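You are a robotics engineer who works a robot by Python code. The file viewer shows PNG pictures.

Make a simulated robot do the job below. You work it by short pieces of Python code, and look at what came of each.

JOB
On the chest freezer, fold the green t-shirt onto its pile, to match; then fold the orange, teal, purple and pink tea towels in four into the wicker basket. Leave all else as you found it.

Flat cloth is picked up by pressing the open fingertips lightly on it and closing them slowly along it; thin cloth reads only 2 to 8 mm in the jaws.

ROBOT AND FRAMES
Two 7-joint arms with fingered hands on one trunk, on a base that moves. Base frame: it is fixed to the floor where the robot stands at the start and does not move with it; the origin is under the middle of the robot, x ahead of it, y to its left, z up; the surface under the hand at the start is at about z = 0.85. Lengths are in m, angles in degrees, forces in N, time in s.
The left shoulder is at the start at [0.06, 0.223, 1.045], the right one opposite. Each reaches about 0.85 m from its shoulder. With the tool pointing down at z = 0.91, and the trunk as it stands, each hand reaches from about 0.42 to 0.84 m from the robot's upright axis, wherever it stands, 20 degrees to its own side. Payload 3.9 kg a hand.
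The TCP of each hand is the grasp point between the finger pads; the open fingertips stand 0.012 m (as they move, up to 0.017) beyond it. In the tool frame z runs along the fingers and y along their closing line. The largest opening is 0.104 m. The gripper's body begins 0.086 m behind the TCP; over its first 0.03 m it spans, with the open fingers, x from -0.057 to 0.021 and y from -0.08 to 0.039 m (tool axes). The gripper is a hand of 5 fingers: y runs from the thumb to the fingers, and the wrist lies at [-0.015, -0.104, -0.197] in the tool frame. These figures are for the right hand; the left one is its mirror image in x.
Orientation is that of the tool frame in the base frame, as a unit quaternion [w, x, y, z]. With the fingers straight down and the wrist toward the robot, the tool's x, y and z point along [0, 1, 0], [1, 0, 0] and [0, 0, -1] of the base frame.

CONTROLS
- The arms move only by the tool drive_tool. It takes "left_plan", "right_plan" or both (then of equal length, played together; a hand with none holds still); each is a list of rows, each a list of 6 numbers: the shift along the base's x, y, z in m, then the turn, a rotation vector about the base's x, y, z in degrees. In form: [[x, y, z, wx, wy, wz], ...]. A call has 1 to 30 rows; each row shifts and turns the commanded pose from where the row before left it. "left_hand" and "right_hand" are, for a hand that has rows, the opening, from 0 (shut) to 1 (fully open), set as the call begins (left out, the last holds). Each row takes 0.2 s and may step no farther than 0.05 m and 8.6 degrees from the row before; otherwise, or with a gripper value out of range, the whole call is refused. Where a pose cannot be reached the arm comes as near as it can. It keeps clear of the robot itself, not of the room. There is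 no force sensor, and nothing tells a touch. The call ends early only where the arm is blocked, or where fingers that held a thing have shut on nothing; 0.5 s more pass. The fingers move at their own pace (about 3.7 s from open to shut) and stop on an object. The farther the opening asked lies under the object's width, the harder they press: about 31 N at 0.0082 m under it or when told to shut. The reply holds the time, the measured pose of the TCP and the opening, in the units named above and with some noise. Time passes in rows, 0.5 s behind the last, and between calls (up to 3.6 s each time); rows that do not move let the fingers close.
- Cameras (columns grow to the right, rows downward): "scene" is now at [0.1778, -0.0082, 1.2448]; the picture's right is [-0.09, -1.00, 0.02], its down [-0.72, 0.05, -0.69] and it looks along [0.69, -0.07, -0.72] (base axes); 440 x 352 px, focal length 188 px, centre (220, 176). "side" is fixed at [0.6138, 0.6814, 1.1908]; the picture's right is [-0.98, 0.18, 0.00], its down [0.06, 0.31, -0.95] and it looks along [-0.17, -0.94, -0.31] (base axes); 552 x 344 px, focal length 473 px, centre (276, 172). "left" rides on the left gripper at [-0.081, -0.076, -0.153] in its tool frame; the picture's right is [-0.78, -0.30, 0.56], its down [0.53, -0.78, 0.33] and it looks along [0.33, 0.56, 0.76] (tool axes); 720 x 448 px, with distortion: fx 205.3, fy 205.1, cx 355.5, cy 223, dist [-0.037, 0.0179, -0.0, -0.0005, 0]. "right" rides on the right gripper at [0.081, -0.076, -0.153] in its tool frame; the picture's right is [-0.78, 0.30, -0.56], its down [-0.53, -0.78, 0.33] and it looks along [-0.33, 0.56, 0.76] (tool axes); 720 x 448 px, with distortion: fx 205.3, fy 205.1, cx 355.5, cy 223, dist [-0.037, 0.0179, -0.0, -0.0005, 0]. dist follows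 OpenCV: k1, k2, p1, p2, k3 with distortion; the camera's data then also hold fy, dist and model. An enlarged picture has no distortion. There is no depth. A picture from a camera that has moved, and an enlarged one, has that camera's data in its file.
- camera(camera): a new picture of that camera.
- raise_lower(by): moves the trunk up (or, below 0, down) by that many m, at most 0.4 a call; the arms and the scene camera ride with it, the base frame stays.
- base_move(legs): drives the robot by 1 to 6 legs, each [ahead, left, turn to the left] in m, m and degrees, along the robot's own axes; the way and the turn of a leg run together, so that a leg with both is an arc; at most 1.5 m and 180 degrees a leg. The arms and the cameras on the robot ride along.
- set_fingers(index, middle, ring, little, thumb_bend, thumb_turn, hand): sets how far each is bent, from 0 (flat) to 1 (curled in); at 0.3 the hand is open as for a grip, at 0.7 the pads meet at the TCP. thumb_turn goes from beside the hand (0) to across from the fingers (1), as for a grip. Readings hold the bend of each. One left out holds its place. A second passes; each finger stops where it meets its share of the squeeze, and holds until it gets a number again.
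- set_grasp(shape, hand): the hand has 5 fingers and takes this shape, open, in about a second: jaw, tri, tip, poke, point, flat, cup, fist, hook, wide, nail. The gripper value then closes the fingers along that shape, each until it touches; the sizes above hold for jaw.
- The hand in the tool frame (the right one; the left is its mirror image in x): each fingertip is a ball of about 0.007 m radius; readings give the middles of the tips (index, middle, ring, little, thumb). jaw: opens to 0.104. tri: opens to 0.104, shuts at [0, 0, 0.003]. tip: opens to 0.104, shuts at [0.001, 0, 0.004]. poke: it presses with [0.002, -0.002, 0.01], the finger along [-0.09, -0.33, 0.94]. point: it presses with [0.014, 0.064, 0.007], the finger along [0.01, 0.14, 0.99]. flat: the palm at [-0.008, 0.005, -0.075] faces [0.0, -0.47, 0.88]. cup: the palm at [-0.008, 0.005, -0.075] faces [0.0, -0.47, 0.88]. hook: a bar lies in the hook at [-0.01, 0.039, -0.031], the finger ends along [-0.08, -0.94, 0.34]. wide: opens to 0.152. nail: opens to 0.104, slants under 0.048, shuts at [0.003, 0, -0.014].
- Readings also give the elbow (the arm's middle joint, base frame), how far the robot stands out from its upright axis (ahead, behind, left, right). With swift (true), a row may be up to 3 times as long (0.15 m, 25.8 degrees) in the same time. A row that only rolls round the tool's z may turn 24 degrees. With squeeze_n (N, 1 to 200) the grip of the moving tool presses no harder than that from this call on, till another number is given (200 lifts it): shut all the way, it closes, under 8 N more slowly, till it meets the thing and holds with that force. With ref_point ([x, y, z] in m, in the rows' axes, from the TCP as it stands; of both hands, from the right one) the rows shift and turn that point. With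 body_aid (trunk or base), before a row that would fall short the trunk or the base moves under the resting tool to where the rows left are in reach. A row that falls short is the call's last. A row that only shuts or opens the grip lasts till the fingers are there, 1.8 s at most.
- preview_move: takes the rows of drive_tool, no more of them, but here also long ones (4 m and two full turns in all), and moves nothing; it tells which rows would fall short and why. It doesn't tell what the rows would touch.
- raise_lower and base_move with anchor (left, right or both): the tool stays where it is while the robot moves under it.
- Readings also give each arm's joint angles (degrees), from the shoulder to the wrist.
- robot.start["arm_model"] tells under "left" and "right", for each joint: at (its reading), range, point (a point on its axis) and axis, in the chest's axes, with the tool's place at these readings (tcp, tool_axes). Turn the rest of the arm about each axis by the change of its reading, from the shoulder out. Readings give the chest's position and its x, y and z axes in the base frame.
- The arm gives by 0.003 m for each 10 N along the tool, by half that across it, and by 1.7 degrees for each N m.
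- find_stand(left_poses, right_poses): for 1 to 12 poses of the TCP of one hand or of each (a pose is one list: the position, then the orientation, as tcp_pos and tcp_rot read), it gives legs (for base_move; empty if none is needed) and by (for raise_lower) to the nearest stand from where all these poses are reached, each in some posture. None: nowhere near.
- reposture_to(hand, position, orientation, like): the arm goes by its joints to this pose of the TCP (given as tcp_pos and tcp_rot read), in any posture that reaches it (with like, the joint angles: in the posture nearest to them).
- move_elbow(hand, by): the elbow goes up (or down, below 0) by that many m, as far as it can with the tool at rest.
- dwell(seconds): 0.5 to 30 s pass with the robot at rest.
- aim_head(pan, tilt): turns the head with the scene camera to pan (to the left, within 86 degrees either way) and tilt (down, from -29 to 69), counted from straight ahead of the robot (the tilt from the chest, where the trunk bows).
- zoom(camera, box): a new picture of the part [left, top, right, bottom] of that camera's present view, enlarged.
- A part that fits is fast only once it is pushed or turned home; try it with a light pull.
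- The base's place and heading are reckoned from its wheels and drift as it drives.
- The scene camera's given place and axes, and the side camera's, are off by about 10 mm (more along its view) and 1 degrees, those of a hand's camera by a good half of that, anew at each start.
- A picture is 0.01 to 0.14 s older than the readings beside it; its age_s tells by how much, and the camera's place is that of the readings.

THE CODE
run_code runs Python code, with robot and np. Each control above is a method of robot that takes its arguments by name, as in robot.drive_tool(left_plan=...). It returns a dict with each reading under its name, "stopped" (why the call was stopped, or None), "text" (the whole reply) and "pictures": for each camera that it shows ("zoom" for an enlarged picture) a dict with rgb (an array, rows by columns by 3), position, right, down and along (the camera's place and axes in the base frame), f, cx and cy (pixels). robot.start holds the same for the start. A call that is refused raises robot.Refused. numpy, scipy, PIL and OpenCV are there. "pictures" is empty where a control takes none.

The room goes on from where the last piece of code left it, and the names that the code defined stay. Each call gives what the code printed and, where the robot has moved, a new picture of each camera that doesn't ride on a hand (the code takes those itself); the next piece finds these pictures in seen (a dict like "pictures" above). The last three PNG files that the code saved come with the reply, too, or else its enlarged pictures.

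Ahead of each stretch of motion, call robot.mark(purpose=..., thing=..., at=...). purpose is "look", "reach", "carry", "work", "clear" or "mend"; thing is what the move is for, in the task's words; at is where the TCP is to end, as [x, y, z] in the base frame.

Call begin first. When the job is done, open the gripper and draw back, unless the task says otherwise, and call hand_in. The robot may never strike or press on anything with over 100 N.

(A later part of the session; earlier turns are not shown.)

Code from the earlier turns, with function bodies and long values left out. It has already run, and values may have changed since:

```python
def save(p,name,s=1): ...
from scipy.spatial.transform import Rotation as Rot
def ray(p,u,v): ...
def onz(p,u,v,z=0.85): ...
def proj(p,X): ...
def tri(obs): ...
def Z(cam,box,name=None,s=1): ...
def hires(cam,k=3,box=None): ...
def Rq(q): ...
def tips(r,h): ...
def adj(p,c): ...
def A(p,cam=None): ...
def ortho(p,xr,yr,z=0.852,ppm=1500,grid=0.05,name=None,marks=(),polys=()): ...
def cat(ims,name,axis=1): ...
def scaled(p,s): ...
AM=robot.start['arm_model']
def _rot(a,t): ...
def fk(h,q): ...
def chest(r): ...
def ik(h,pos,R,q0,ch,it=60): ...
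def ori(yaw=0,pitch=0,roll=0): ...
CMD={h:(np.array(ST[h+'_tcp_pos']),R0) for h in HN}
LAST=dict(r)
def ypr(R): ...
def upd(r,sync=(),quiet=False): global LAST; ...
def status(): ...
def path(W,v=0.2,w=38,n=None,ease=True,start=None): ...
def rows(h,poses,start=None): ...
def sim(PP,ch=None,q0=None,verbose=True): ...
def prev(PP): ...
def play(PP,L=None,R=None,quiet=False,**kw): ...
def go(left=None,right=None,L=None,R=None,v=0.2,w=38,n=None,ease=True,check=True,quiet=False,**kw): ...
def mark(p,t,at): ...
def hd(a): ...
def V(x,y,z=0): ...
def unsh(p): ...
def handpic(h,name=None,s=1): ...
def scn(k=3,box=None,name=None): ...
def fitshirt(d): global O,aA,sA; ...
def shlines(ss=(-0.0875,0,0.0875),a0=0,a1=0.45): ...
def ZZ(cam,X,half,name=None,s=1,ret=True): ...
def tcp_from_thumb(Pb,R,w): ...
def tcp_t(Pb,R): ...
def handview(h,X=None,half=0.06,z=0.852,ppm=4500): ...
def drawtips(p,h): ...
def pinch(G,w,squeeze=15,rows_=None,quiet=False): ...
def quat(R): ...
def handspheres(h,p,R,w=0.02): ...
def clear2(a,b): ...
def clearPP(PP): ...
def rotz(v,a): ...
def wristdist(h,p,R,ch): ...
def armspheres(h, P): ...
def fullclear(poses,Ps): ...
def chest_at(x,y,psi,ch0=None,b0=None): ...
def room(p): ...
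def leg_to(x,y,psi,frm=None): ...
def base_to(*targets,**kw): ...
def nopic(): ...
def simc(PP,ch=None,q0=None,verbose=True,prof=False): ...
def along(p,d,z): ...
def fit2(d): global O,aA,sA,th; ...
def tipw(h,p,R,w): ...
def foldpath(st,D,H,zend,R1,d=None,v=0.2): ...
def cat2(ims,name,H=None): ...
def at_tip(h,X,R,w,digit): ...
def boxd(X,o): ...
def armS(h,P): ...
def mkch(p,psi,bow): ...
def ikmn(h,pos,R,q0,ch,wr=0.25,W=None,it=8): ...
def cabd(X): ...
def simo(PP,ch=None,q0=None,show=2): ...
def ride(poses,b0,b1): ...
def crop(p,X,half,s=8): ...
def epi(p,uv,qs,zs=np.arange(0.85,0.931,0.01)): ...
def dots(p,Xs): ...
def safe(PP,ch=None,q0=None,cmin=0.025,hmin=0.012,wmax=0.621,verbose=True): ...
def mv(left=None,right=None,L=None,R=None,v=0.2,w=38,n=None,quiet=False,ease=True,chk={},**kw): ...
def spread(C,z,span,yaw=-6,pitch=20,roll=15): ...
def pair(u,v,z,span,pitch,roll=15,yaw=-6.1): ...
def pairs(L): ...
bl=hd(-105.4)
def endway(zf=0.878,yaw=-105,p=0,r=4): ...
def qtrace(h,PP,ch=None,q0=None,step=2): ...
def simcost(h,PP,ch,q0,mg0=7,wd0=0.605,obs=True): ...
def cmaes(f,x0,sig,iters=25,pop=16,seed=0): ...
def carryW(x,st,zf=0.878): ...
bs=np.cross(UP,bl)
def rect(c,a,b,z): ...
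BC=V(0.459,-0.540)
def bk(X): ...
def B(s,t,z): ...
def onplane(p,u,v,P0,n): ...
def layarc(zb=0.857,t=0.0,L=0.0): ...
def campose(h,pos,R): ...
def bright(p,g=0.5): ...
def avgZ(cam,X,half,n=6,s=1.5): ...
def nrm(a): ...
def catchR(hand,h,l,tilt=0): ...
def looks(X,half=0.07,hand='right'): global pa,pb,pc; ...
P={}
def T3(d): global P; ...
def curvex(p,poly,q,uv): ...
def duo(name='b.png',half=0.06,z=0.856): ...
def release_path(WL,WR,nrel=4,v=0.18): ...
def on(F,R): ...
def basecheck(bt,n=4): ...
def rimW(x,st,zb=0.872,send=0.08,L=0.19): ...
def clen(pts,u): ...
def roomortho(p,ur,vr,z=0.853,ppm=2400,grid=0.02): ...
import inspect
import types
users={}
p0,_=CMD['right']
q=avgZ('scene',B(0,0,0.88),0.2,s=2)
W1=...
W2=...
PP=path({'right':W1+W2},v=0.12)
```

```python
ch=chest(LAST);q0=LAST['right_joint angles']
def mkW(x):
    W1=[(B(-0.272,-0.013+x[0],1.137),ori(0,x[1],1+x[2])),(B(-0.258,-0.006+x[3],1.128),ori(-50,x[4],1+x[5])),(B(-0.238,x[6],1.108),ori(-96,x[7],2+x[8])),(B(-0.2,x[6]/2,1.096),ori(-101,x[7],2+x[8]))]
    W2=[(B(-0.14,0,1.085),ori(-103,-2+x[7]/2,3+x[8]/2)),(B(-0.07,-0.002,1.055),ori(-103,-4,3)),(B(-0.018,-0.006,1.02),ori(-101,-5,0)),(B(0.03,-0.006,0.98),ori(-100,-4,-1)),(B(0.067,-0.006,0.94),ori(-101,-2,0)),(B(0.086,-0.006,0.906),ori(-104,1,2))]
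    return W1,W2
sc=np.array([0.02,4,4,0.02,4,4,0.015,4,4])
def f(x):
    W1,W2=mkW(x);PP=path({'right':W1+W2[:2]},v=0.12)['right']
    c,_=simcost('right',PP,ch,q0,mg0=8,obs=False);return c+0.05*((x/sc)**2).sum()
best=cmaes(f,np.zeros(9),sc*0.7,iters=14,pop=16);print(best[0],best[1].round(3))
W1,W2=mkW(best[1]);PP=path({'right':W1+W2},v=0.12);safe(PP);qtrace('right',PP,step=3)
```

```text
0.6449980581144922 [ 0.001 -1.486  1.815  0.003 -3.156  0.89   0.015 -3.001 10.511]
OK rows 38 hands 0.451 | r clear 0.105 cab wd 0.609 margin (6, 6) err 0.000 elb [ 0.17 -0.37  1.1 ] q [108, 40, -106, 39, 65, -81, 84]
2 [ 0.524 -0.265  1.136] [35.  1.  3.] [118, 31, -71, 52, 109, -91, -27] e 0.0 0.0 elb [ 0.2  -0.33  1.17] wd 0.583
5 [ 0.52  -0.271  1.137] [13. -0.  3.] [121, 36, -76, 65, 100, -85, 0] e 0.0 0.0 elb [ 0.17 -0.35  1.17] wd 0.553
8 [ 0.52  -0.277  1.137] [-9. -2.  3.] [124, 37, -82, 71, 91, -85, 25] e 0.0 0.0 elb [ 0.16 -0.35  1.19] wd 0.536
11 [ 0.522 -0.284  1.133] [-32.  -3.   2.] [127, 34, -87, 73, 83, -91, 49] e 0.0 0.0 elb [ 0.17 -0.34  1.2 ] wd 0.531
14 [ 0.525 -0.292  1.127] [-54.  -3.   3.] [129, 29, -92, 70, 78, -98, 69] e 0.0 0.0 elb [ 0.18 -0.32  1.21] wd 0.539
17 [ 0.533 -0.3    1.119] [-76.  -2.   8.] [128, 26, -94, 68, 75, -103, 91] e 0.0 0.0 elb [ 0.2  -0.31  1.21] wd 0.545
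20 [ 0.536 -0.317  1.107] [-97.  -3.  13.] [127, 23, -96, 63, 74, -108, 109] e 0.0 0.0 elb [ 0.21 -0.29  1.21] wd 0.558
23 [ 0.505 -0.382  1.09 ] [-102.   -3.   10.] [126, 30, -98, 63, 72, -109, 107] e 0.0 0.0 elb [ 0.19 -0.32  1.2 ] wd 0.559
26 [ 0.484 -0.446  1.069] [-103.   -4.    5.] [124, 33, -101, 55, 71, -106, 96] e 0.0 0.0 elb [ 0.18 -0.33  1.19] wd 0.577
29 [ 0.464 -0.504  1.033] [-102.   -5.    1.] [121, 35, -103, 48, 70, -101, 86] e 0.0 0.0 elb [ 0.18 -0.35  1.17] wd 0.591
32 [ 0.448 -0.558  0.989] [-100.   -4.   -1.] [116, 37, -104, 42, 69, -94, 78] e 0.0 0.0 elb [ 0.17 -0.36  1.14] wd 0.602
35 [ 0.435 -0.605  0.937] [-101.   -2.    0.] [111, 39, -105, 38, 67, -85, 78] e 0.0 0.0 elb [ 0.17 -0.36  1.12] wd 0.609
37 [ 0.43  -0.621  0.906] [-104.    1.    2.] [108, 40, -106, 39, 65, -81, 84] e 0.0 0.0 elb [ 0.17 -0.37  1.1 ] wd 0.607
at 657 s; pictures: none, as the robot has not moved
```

```python
W1=[(B(-0.272,-0.012,1.137),ori(0,-1,2)),(B(-0.256,-0.004,1.126),ori(-48,-3,2)),(B(-0.232,0.002,1.108),ori(-82,-3,4)),(B(-0.195,0.002,1.094),ori(-95,-3,4.5))]
W2=[(B(-0.14,0,1.082),ori(-101,-3,3.5)),(B(-0.07,-0.002,1.055),ori(-103,-4,2)),(B(-0.018,-0.006,1.02),ori(-101,-5,0)),(B(0.03,-0.006,0.98),ori(-100,-4,-1)),(B(0.067,-0.006,0.94),ori(-101,-2,0)),(B(0.086,-0.006,0.906),ori(-104,1,2))]
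PP=path({'right':W1+W2},v=0.12);safe(PP);qtrace('right',PP,step=2)
```

```text
OK rows 36 hands 0.453 | r clear 0.105 cab wd 0.609 margin (5, 6) err 0.000 elb [ 0.17 -0.37  1.1 ] q [108, 40, -106, 39, 65, -81, 84]
1 [ 0.525 -0.263  1.136] [43.  2.  3.] [117, 29, -70, 47, 111, -94, -36] e 0.0 0.0 elb [ 0.21 -0.32  1.17] wd 0.594
3 [ 0.522 -0.267  1.137] [28.  1.  3.] [118, 34, -72, 58, 106, -88, -18] e 0.0 0.0 elb [ 0.18 -0.34  1.17] wd 0.57
5 [ 0.52  -0.271  1.137] [13. -0.  3.] [121, 36, -76, 66, 100, -85, 0] e 0.0 0.0 elb [ 0.17 -0.35  1.17] wd 0.551
7 [ 0.52  -0.275  1.137] [-2. -1.  2.] [123, 37, -80, 70, 93, -84, 17] e 0.0 0.0 elb [ 0.16 -0.35  1.18] wd 0.538
9 [ 0.521 -0.28   1.135] [-16.  -2.   2.] [125, 36, -84, 73, 87, -86, 33] e 0.0 0.0 elb [ 0.16 -0.35  1.19] wd 0.531
11 [ 0.522 -0.285  1.131] [-31.  -2.   2.] [127, 34, -87, 73, 83, -90, 48] e 0.0 0.0 elb [ 0.17 -0.34  1.2 ] wd 0.53
13 [ 0.523 -0.291  1.127] [-46.  -3.   2.] [128, 31, -90, 71, 79, -95, 61] e 0.0 0.0 elb [ 0.18 -0.33  1.21] wd 0.535
15 [ 0.523 -0.299  1.121] [-61.  -3.   3.] [129, 29, -93, 70, 77, -100, 75] e 0.0 0.0 elb [ 0.19 -0.32  1.21] wd 0.54
17 [ 0.523 -0.31   1.112] [-76.  -3.   4.] [128, 26, -95, 66, 76, -105, 87] e 0.0 0.0 elb [ 0.2  -0.31  1.21] wd 0.55
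19 [ 0.517 -0.339  1.099] [-91.  -3.   4.] [127, 25, -97, 61, 75, -109, 96] e 0.0 0.0 elb [ 0.21 -0.3   1.21] wd 0.562
21 [ 0.503 -0.383  1.087] [-99.  -3.   4.] [126, 27, -99, 58, 73, -110, 98] e 0.0 0.0 elb [ 0.2  -0.31  1.2 ] wd 0.571
23 [ 0.49  -0.427  1.075] [-102.   -3.    3.] [125, 30, -101, 54, 72, -108, 95] e 0.0 0.0 elb [ 0.19 -0.32  1.19] wd 0.58
25 [ 0.477 -0.468  1.057] [-103.   -4.    2.] [123, 32, -102, 50, 71, -105, 91] e 0.0 0.0 elb [ 0.19 -0.33  1.18] wd 0.587
27 [ 0.463 -0.506  1.032] [-102.   -5.    1.] [121, 35, -103, 48, 70, -101, 85] e 0.0 0.0 elb [ 0.18 -0.35  1.17] wd 0.592
29 [ 0.452 -0.541  1.004] [-101.   -5.   -0.] [118, 37, -104, 44, 69, -96, 80] e 0.0 0.0 elb [ 0.17 -0.35  1.15] wd 0.599
31 [ 0.443 -0.575  0.972] [-100.   -4.   -1.] [115, 38, -104, 40, 69, -91, 77] e 0.0 0.0 elb [ 0.17 -0.36  1.14] wd 0.605
33 [ 0.435 -0.605  0.937] [-101.   -2.    0.] [111, 39, -105, 38, 67, -85, 78] e 0.0 0.0 elb [ 0.17 -0.36  1.12] wd 0.609
35 [ 0.43  -0.621  0.906] [-104.    1.    2.] [108, 40, -106, 39, 65, -81, 84] e 0.0 0.0 elb [ 0.17 -0.37  1.1 ] wd 0.607
at 657 s; pictures: none, as the robot has not moved
```

```python
mark('carry','purple tea towel',W2[-1][0])
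mv(right=W1+W2[:3],v=0.12)
X=B(-0.05,0,0.93)
pa=ZZ('scene',X,0.2,'a.png',s=2);pb=ZZ('right',X,0.2,'b.png',s=1.4)
```

```text
OK rows 29 hands 0.453 | r clear 0.162 cab wd 0.607 margin (5, 6) err 0.000 elb [ 0.18 -0.35  1.16] q [120, 36, -103, 46, 70, -99, 83]
INFO: ["right joints allow a turn about the tool's z of: [20.0, -120.0]"]
L [0.8713 0.4012 1.0206] err mm [-0.3 -0.3  0.4] ypr [17.2 23.7 -0.2] w 0.0429 tipz [1.0212 1.0201 0.9993] q [122, 58, -110, 70, 50, -58, 63]
R [ 0.4577 -0.5217  1.0204] err mm [-0.3 -0.6  0.4] ypr [-101.3   -4.9    0.2] w 0.0032 tipz [1.0094 1.0093 1.0121] q [121, 36, -106, 47, 72, -98, 84]
t 662.9 base [0.0372, 0.1363, -22.0] chest [0.049, 0.132, 1.0709] bow 8.6
elbows [0.43, 0.507, 1.135] [0.171, -0.35, 1.167] bend [0.54, 0.54, 0.54, 0.54, 0.53] [0.7, 0.7, 0.71, 0.71, 0.69]
at 664 s; pictures: scene, side, a.png, b.png
```

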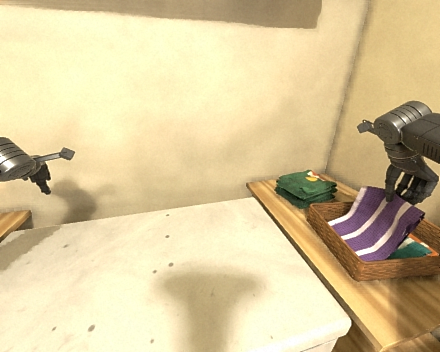

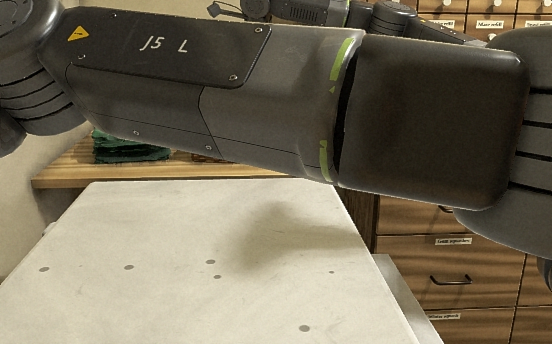

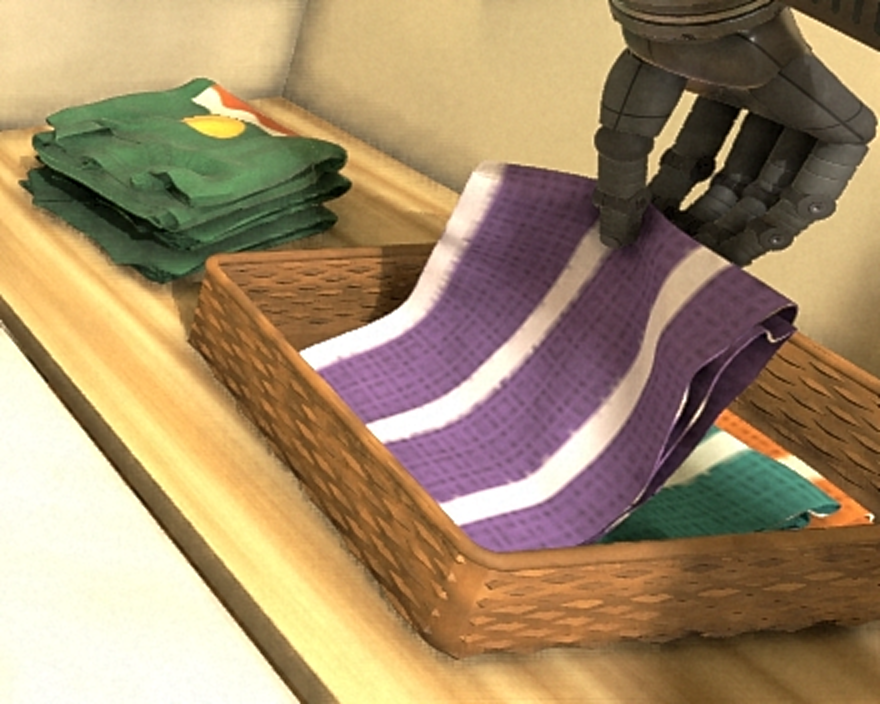

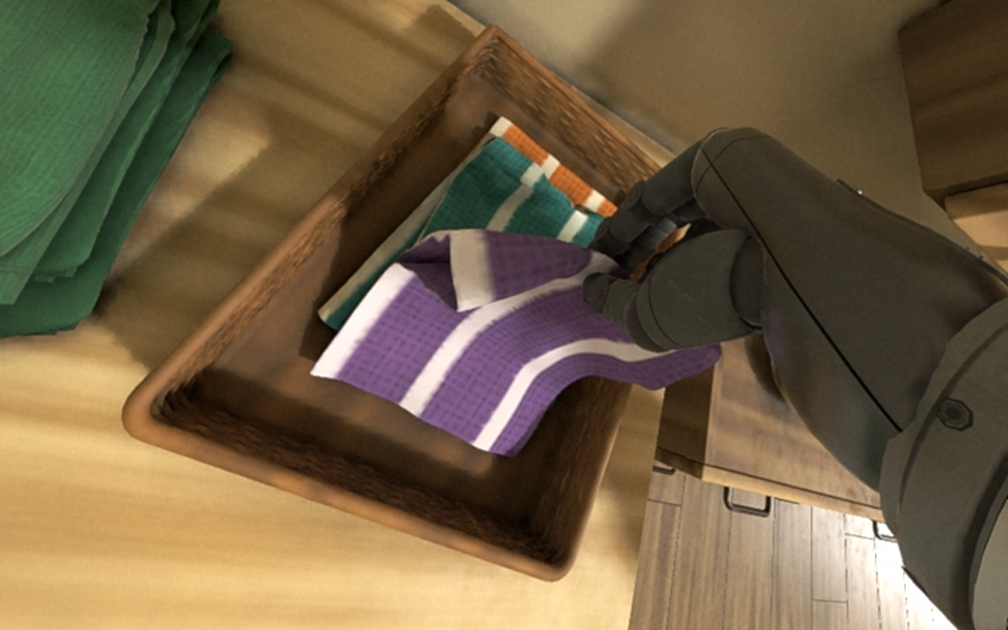

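```python
for nm,uv,z in [('tail+t',(311,374),0.876),('tail-t',(513,455),0.876),('teal tail',(318,313),0.87),('teal crease',(497,137),0.88),('orange crease',(499,117),0.862),('rim-s+t',(126,415),0.92),('rim-s-t',(562,578),0.92),('rim+s+t',(492,26),0.92),('floor-s+t',(203,372),0.853)]: print(nm,bk(onz(pb,*uv,z)))
T3({'top+t':[(pa,480,164),(pb,462,308)],'top-t':[(pa,796,308),(pb,720,350)],'bend':[(pa,405,305),(pb,395,265)]})
for k in P: print(k,bk(P[k]))
```

```text
tail+t [-0.119  0.073  0.876]
tail-t [-0.112 -0.076  0.876]
teal tail [-0.088  0.093  0.87 ]
teal crease [0.098 0.071 0.88 ]
orange crease [0.128 0.081 0.862]
rim-s+t [-0.155  0.123  0.92 ]
rim-s-t [-0.155 -0.12   0.92 ]
rim+s+t [0.156 0.129 0.92 ]
floor-s+t [-0.142  0.122  0.853]
top+t [ 0.519 -0.49   1.031] [[-1.7, -0.1], [2.1, -0.8]]
top-t [ 0.379 -0.501  1.029] [[3.9, -1.1], [-2.4, 1.0]]
bend [ 0.543 -0.516  0.909] [[3.7, 0.8], [-3.4, 1.0]]
top+t [-0.064  0.045  1.031]
top-t [-0.017 -0.088  1.029]
bend [-0.046  0.075  0.909]
at 664 s; pictures: none, as the robot has not moved
```

```python
W3=[(B(0.032,-0.004,0.982),ori(-102,-4,0)),(B(0.07,-0.002,0.942),ori(-103,-1,1)),(B(0.091,-0.002,0.905),ori(-104,2,2))]
mark('carry','purple tea towel',W3[-1][0])
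mv(right=W3,v=0.1)
X=B(0.0,0,0.89)
pa=ZZ('scene',X,0.17,'a.png',s=2);pb=ZZ('right',X,0.17,'b.png',s=1.4)
```

```text
OK rows 10 hands 0.470 | r clear 0.107 cab wd 0.611 margin (17, 6) err 0.000 elb [ 0.17 -0.36  1.1 ] q [108, 39, -110, 36, 67, -79, 83]
INFO: ["right joints allow a turn about the tool's z of: [10.0, -100.0]"]
L [0.8712 0.4011 1.0205] err mm [-0.4 -0.4  0.3] ypr [17.2 23.7 -0.2] w 0.0429 tipz [1.0211 1.02   0.9992] q [122, 58, -110, 70, 50, -57, 63]
R [ 0.4332 -0.6277  0.9054] err mm [ 0.3 -0.5  0.4] ypr [-104.1    2.1    2. ] w 0.0029 tipz [0.8955 0.8949 0.8962] q [108, 39, -110, 37, 67, -80, 84]
t 666.2 base [0.0372, 0.1363, -22.0] chest [0.0489, 0.1318, 1.071] bow 8.6
elbows [0.43, 0.507, 1.135] [0.172, -0.366, 1.105] bend [0.54, 0.54, 0.54, 0.54, 0.53] [0.7, 0.7, 0.71, 0.71, 0.69]
at 666 s; pictures: scene, side, a.png, b.png
```

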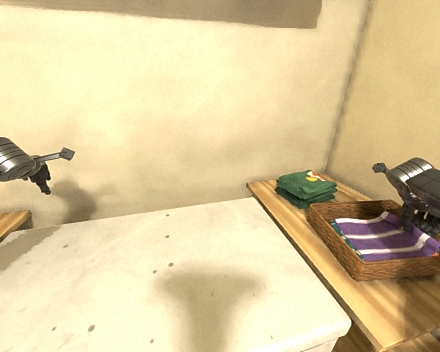

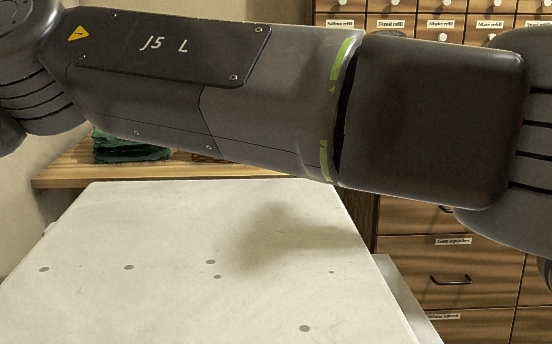

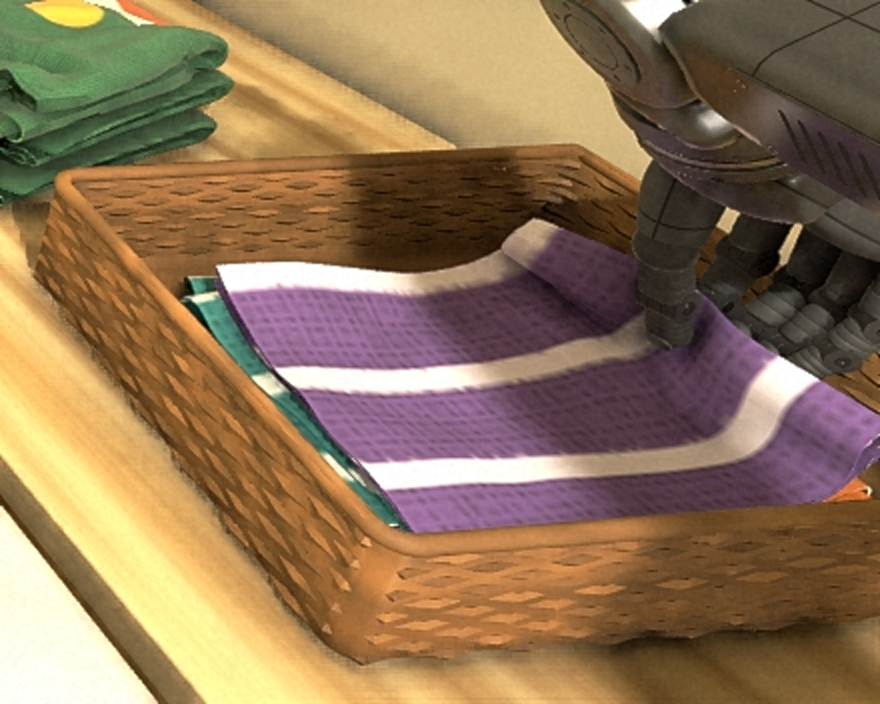

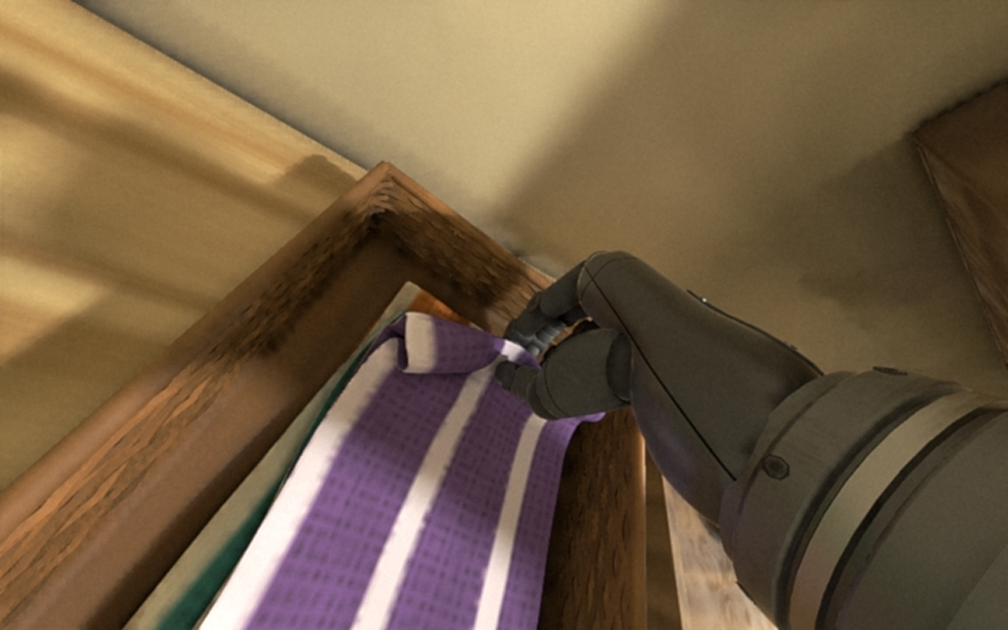

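```python
mark('clear','purple tea towel',B(0.06,0,1.02))
Wr=[(B(0.103,-0.002,0.917),ori(-104,3,2)),(B(0.113,-0.002,0.931),ori(-103,4,2)),(B(0.108,-0.002,0.96),ori(-100,4,2)),(B(0.06,0,1.02),ori(-92,2,4))]
PP=path({'right':Wr},v=0.08);PP['right']=[CMD['right']]*3+PP['right']
assert safe(PP)
play(PP,R=0.16)
X=B(0.0,0,0.89)
pa=ZZ('scene',X,0.17,'a.png',s=2);pb=ZZ('right',X,0.17,'b.png',s=1.4)
```

```text
OK rows 13 hands 0.472 | r clear 0.096 cab wd 0.618 margin (16, 4) err 0.000 elb [ 0.14 -0.37  1.16] q [121, 42, -108, 47, 68, -84, 73]
INFO: ["right joints allow a turn about the tool's z of: [20.0, -90.0]"]
L [0.8712 0.4009 1.0205] err mm [-0.4 -0.6  0.3] ypr [17.1 23.7 -0.1] w 0.0429 tipz [1.0211 1.0201 0.9992] q [122, 58, -110, 70, 50, -57, 63]
R [ 0.4422 -0.5988  1.0205] err mm [-0.9 -1.   0.5] ypr [-91.8   2.1   4. ] w 0.0148 tipz [1.0106 1.009  1.0099] q [121, 43, -108, 48, 67, -84, 73]
t 670.0 base [0.0372, 0.1363, -22.0] chest [0.0484, 0.1319, 1.0719] bow 8.5
at 670 s; pictures: scene, side, a.png, b.png
```

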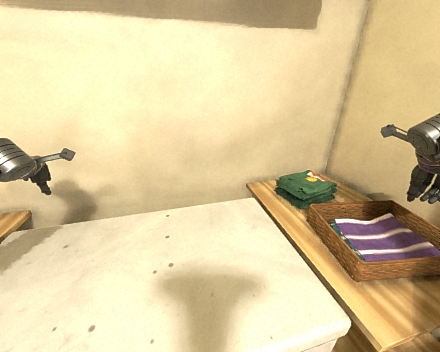

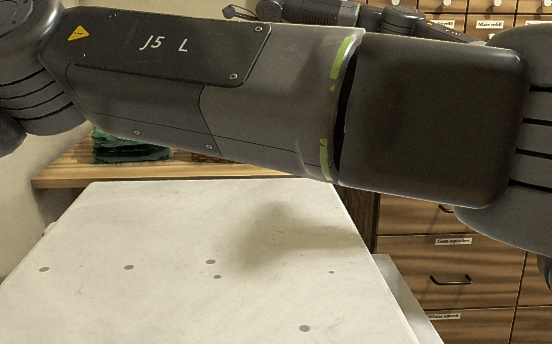

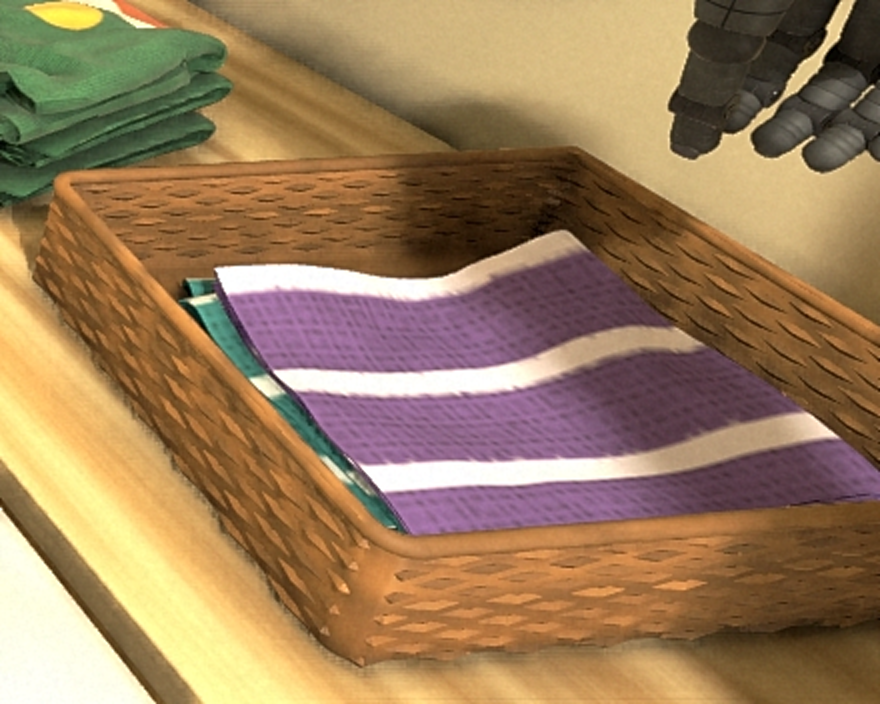

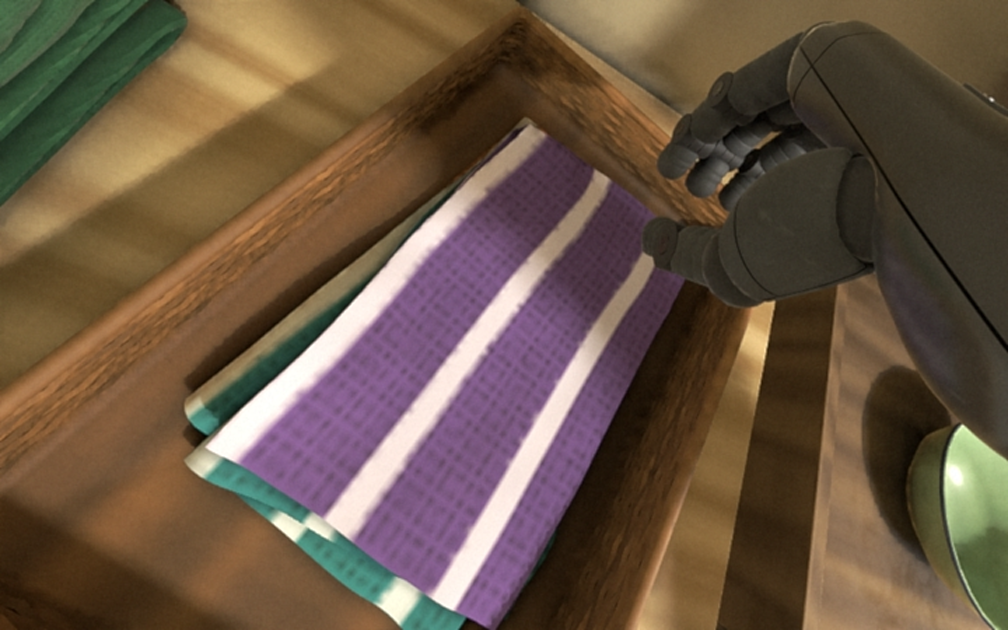

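```python
T3({'tail+t':[(pa,215,267),(pb,205,450)],'crease+t':[(pa,565,231),(pb,527,126)],'stripe1 tail':[(pa,275,370),(pb,326,515)],'stripe1 crease':[(pa,672,326),(pb,594,170)],'stripe2 tail':[(pa,362,465),(pb,432,597)]})
for k in P: print(k,bk(P[k]))
Ws=[(B(-0.04,0,1.05),ori(-60,5,3)),(V(0.40,-0.42,1.05),ori(-5,14,0))]
PP=path({'right':Ws},v=0.2,w=42);safe(PP);qtrace('right',PP,step=3)
sv=dict(CMD);CMD['right']=Ws[-1];st=basecheck((0.075,0.255,-4));CMD.update(sv)
```

```text
tail+t [ 0.552 -0.47   0.893] [[0.3, 0.2], [-0.6, 0.1]]
crease+t [ 0.5   -0.658  0.906] [[0.3, 0.0], [-0.2, 0.0]]
stripe1 tail [ 0.497 -0.455  0.874] [[0.8, 0.3], [-0.9, 0.3]]
stripe1 crease [ 0.444 -0.661  0.885] [[3.6, 0.1], [-1.8, 0.4]]
stripe2 tail [ 0.439 -0.436  0.876] [[1.0, 0.4], [-0.9, 0.4]]
tail+t [-0.092  0.071  0.893]
crease+t [0.102 0.071 0.906]
stripe1 tail [-0.092  0.014  0.874]
stripe1 crease [0.12  0.018 0.885]
stripe2 tail [-0.095 -0.047  0.876]
OK rows 12 hands 0.480 | r clear 0.086 cab wd 0.585 margin (31, 6) err 0.000 elb [-0.03 -0.41  1.11] q [127, 76, -97, 98, 94, -59, 8]
2 [ 0.466 -0.532  1.044] [-72.   4.   4.] [125, 48, -106, 65, 68, -81, 67] e 0.0 0.0 elb [ 0.11 -0.38  1.17] wd 0.553
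5 [ 0.467 -0.478  1.05 ] [-49.   7.   3.] [127, 56, -103, 81, 71, -73, 54] e 0.0 0.0 elb [ 0.07 -0.4   1.16] wd 0.505
8 [ 0.442 -0.439  1.05 ] [-25.  11.   2.] [127, 66, -100, 93, 79, -63, 34] e 0.0 0.0 elb [ 0.01 -0.41  1.14] wd 0.462
11 [ 0.4  -0.42  1.05] [-5. 14. -0.] [127, 76, -97, 98, 94, -59, 8] e 0.0 0.0 elb [-0.03 -0.41  1.11] wd 0.442
OK rows 1 hands 0.510 | l clear 0.139 hand-wall wd 0.543 margin (36, 3) err 0.000 elb [0.41 0.56 1.13] q [121, 58, -110, 69, 50, -57, 63] | r clear 0.118 cab wd 0.442 margin (39, 1) err 0.000 elb [ 0.02 -0.39  1.12] q [130, 76, -101, 98, 95, -58, 8]
OK rows 1 hands 0.510 | l clear 0.156 rack wd 0.543 margin (36, 3) err 0.000 elb [0.39 0.62 1.13] q [121, 58, -110, 69, 50, -57, 63] | r clear 0.152 cab wd 0.442 margin (39, 1) err 0.000 elb [ 0.07 -0.36  1.12] q [130, 76, -101, 98, 95, -58, 8]
OK rows 1 hands 0.510 | l clear 0.105 rack wd 0.543 margin (36, 3) err 0.000 elb [0.36 0.68 1.13] q [121, 58, -110, 69, 50, -57, 63] | r clear 0.19 cab wd 0.442 margin (39, 1) err 0.000 elb [ 0.12 -0.32  1.12] q [130, 76, -101, 98, 95, -58, 8]
OK rows 1 hands 0.510 | l clear 0.056 rack wd 0.543 margin (36, 3) err 0.000 elb [0.34 0.73 1.13] q [121, 58, -110, 69, 50, -57, 63] | r clear 0.215 basket wd 0.442 margin (39, 1) err 0.000 elb [ 0.18 -0.29  1.12] q [130, 76, -101, 98, 95, -58, 8]
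[0.7866 0.7651 1.0202] [ 0.5919 -0.162   1.05  ]
at 670 s; pictures: none, as the robot has not moved
```

```python
mark('clear','purple tea towel',Ws[-1][0])
mv(right=Ws,v=0.2,w=42,R=0.38,quiet=True)
mark('reach','pink tea towel',V(0.787,0.765,1.02))
base_to((0.075,0.255,-4));status()
X=V(0.92,0.88,0.87)
pa=avgZ('scene',X,0.14,s=2);save(pa,'a.png');pb=avgZ('left',X,0.14,s=1.6);save(pb,'b.png');handpic('left','c.png',1.4)
```

```text
OK rows 12 hands 0.480 | r clear 0.086 cab wd 0.585 margin (31, 6) err 0.000 elb [-0.03 -0.41  1.11] q [127, 76, -97, 98, 94, -59, 8]
INFO: ["right joints allow a turn about the tool's z of: [180.0, -110.0]"]
L [0.7855 0.7643 1.0207] err mm [0. 0. 0.] ypr [35.3 23.8 -0.1] w 0.0429 tipz [1.0214 1.0203 0.9994] q [122, 58, -110, 69, 50, -57, 63]
R [ 0.5916 -0.1629  1.0507] err mm [0. 0. 0.] ypr [13.  14.2 -0.2] w 0.0357 tipz [1.0456 1.0469 1.0349] q [126, 76, -96, 99, 94, -59, 8]
t 674.9 base [0.0715, 0.2545, -3.9] chest [0.086, 0.2535, 1.0716] bow 8.5
L [0.7855 0.7643 1.0207] err mm [0. 0. 0.] ypr [35.3 23.8 -0.1] w 0.0429 tipz [1.0214 1.0203 0.9994] q [122, 58, -110, 69, 50, -57, 63]
R [ 0.5916 -0.1629  1.0507] err mm [0. 0. 0.] ypr [13.  14.2 -0.2] w 0.0357 tipz [1.0456 1.0469 1.0349] q [126, 76, -96, 99, 94, -59, 8]
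t 674.9 base [0.0715, 0.2545, -3.9] chest [0.086, 0.2535, 1.0716] bow 8.5
at 675 s; pictures: scene, side, a.png, b.png, c.png
```

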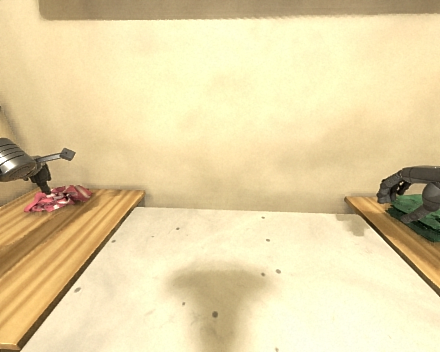

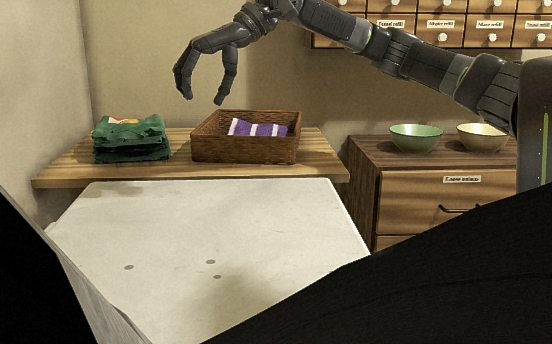

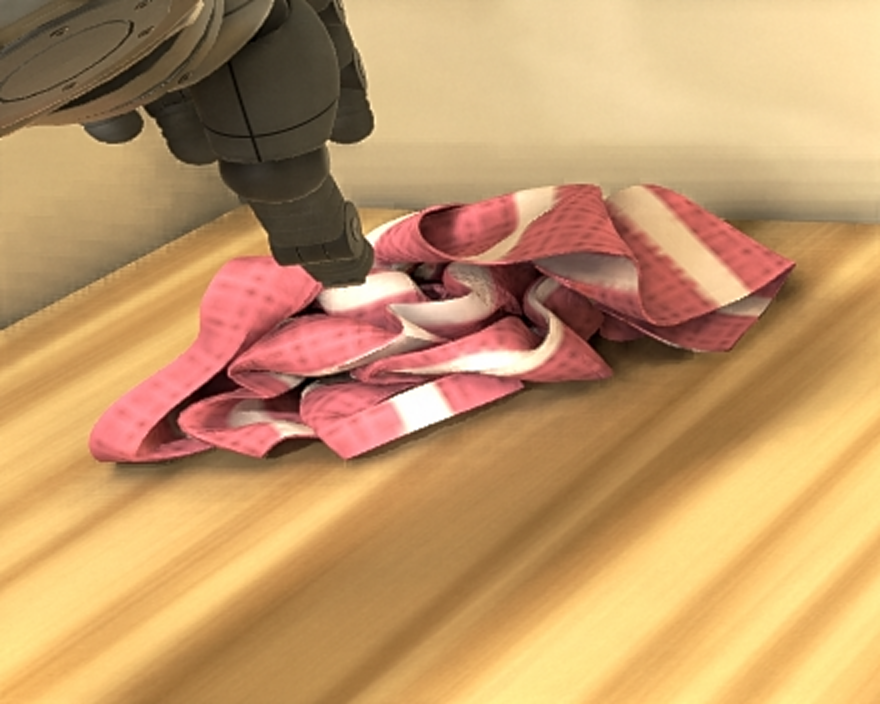

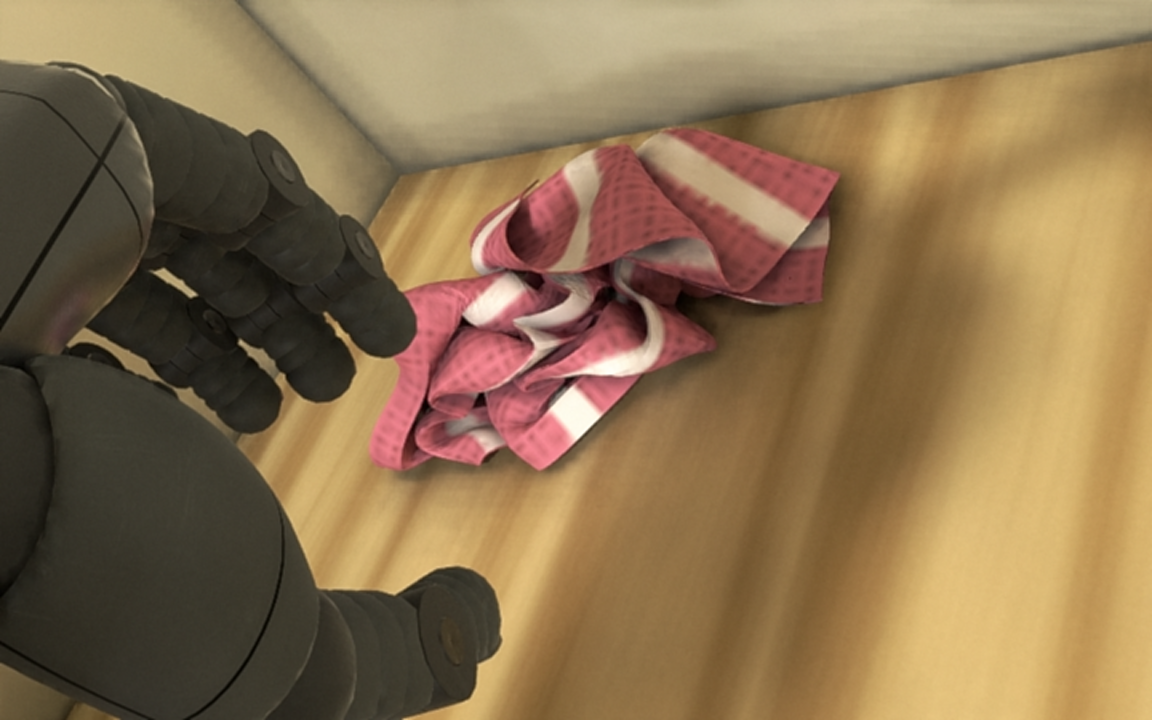

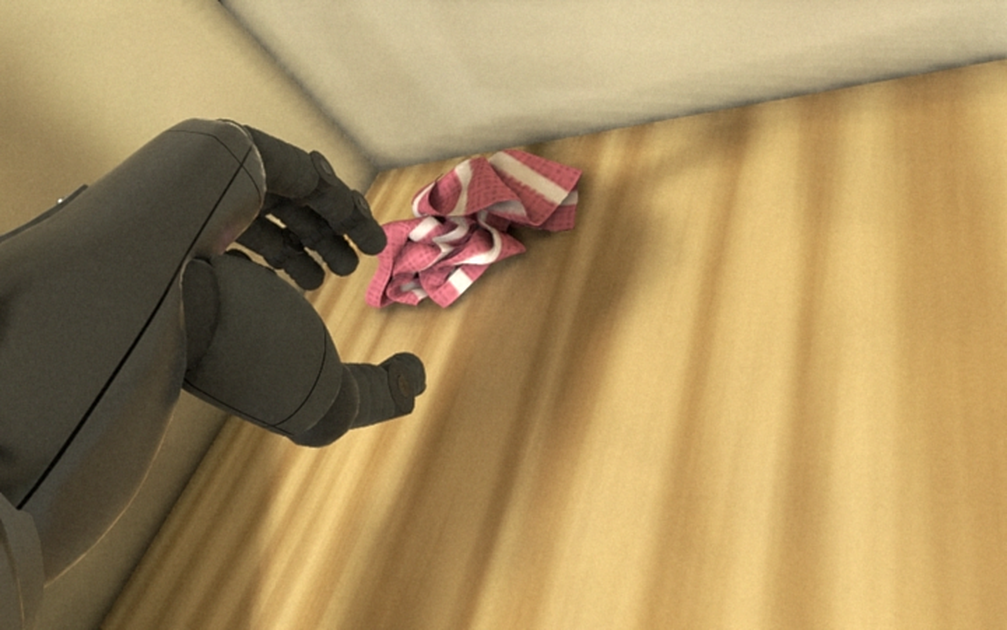

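```python
T3({'corner':[(pa,347,459),(pb,541,471)],'hemS1':[(pa,405,435),(pb,572,444)],'hemS2':[(pa,452,415),(pb,602,414)],'hemEnd':[(pa,524,385),(pb,640,378)],'longE':[(pa,315,430),(pb,505,442)],'longE2':[(pa,301,395),(pb,484,398)],
'stripeIn':[(pa,391,398),(pb,549,410)],'stripeIn2':[(pa,432,381),(pb,573,385)],
'loopL':[(pa,90,445),(pb,370,455)],'loop2':[(pa,178,420),(pb,416,435)],'c2':[(pa,262,457),(pb,481,465)],'ridgeA':[(pa,228,372),(pb,428,398)],'ridgeB':[(pa,350,374),(pb,514,382)],'tipR':[(pa,611,375),(pb,716,346)],
'farc1':[(pa,795,264),(pb,840,173)],'farc2':[(pa,730,351),(pb,822,302)],'top1':[(pa,598,185),(pb,630,146)],'top2':[(pa,645,184),(pb,676,128)],'mid':[(pa,388,307),(pb,513,322)],'edge':[(pa,640,292),(pb,724,282)],'edge2':[(pa,421,222),(pb,506,228)],'edge3':[(pa,530,260),(pb,612,263)]})
Pk=dict(P)
for k in Pk: print(k,room(Pk[k]))
```

```text
corner [0.882 0.897 0.848] [[0.2, 0.0], [-0.2, 0.0]]
hemS1 [0.893 0.883 0.851] [[-1.8, -0.1], [1.4, -0.2]]
hemS2 [0.907 0.875 0.85 ] [[-0.1, 0.0], [0.1, -0.0]]
hemEnd [0.922 0.858 0.854] [[-5.6, 0.4], [4.4, -1.4]]
longE [0.89  0.913 0.856] [[-1.8, -0.2], [1.3, -0.1]]
longE2 [0.91  0.933 0.859] [[-1.0, -0.2], [0.7, -0.0]]
stripeIn [0.901 0.889 0.863] [[-1.4, -0.1], [1.0, -0.2]]
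stripeIn2 [0.913 0.883 0.863] [[-1.2, -0.0], [0.9, -0.2]]
loopL [0.88  0.988 0.859] [[-4.0, -1.3], [2.7, 0.4]]
loop2 [0.888 0.96  0.863] [[-0.7, -0.2], [0.5, 0.0]]
c2 [0.883 0.929 0.849] [[-0.0, -0.0], [0.0, -0.0]]
ridgeA [0.897 0.942 0.879] [[-2.2, -0.6], [1.5, 0.1]]
ridgeB [0.913 0.911 0.867] [[1.5, 0.2], [-1.1, 0.1]]
tipR [0.942 0.836 0.846] [[-0.4, 0.1], [0.3, -0.1]]
farc1 [1.013 0.798 0.856] [[1.4, -0.8], [-1.1, 1.2]]
farc2 [0.959 0.798 0.845] [[-0.1, 0.0], [0.1, -0.1]]
top1 [1.002 0.862 0.903] [[0.5, -0.1], [-0.4, 0.2]]
top2 [1.007 0.845 0.901] [[4.3, -1.6], [-3.2, 2.9]]
mid [0.926 0.9   0.89 ] [[-1.9, -0.3], [1.4, -0.2]]
edge [0.937 0.809 0.888] [[-2.6, 0.6], [2.2, -1.3]]
edge2 [0.962 0.906 0.908] [[-1.3, -0.2], [1.0, -0.1]]
edge3 [0.939 0.848 0.903] [[-0.4, 0.0], [0.4, -0.1]]
corner [0.7816 0.9852 0.8481]
hemS1 [0.7942 0.9725 0.8511]
hemS2 [0.8094 0.9662 0.8502]
hemEnd [0.8258 0.9507 0.854 ]
longE [0.788  1.002  0.8563]
longE2 [0.806  1.0239 0.8591]
stripeIn [0.8015 0.9802 0.863 ]
stripeIn2 [0.8142 0.9746 0.8627]
loopL [0.7698 1.0763 0.8588]
loop2 [0.7814 1.049  0.863 ]
c2 [0.7791 1.0177 0.8491]
ridgeA [0.7917 1.032  0.8793]
ridgeB [0.8105 1.0031 0.8669]
tipR [0.8473 0.9317 0.8455]
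farc1 [0.9224 0.901  0.8564]
farc2 [0.869  0.8958 0.845 ]
top1 [0.9043 0.9634 0.9034]
top2 [0.9119 0.947  0.9011]
mid [0.8253 0.993  0.8895]
edge [0.846  0.9043 0.8877]
edge2 [0.86   1.0031 0.9083]
edge3 [0.8435 0.943  0.9027]
at 675 s; pictures: none, as the robot has not moved
```

```python
print(LAST['text'][:2500] if 'text' in LAST else LAST.keys())
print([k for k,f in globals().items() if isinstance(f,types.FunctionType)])
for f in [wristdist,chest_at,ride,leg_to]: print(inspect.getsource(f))
ch=chest(LAST)
for nm in ['mid','edge','edge3','ridgeA','ridgeB','corner']:
    X=Pk[nm].copy();X[2]=max(0.862,X[2]-0.025)
    print(nm,[round(wristdist('left',X,ori(28,pt),ch),3) for pt in (25,35,45,55)])
```

```text
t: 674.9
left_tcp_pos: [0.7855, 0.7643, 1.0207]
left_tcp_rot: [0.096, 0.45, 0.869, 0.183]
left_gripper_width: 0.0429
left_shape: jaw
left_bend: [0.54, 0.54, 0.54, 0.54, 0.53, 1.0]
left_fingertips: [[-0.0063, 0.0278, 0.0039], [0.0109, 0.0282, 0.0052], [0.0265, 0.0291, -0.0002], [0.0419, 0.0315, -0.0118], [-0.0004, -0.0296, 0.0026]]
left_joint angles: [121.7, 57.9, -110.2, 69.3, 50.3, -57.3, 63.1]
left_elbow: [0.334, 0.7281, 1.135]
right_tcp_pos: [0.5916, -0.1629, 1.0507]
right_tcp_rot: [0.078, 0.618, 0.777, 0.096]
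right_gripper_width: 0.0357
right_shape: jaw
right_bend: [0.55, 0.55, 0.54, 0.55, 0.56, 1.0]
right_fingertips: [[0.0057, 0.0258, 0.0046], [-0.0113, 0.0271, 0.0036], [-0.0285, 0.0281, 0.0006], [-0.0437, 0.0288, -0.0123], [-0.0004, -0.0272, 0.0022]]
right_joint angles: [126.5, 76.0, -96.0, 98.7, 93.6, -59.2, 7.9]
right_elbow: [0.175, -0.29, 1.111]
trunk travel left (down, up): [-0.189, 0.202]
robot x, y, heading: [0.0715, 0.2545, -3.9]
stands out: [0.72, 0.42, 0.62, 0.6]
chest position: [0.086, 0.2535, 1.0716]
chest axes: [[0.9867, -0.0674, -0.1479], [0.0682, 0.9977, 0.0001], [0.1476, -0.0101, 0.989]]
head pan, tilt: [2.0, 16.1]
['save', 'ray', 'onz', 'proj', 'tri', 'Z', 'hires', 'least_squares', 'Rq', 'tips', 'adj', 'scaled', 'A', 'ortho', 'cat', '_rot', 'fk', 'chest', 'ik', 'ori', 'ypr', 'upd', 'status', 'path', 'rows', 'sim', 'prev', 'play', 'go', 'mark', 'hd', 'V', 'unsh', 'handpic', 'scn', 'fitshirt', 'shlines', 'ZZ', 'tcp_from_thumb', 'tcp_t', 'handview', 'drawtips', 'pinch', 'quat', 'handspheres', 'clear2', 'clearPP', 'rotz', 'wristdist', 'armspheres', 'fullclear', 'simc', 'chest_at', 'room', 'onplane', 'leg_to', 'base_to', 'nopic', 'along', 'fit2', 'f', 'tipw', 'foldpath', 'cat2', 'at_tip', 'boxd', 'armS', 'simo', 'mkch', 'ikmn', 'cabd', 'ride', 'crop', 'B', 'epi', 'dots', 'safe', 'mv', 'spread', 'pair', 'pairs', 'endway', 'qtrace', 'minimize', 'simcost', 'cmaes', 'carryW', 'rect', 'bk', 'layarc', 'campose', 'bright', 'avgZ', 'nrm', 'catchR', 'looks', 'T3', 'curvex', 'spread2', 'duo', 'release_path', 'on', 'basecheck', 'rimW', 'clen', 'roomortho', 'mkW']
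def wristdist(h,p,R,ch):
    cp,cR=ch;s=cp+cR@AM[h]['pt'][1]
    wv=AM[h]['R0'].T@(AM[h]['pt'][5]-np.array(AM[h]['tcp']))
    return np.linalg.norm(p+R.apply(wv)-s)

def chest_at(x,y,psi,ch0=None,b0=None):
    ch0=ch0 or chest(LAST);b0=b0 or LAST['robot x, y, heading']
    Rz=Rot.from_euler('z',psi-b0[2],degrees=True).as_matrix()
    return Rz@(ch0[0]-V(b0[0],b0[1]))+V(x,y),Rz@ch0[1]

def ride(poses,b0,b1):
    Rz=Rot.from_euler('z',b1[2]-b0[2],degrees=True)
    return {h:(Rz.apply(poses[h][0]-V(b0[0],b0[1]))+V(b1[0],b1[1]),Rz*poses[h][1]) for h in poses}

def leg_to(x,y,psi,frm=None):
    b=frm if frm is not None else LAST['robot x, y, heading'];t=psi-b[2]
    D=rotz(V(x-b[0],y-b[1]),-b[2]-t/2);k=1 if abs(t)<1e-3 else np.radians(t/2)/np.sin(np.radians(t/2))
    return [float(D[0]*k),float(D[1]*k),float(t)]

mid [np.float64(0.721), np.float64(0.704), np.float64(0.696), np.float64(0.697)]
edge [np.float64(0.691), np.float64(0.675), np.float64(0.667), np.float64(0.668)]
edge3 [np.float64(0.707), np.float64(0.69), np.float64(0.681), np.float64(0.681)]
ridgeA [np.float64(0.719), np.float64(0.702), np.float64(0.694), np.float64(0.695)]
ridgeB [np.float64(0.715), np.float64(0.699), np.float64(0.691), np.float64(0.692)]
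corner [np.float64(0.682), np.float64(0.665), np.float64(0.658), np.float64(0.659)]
at 675 s; pictures: none, as the robot has not moved
```

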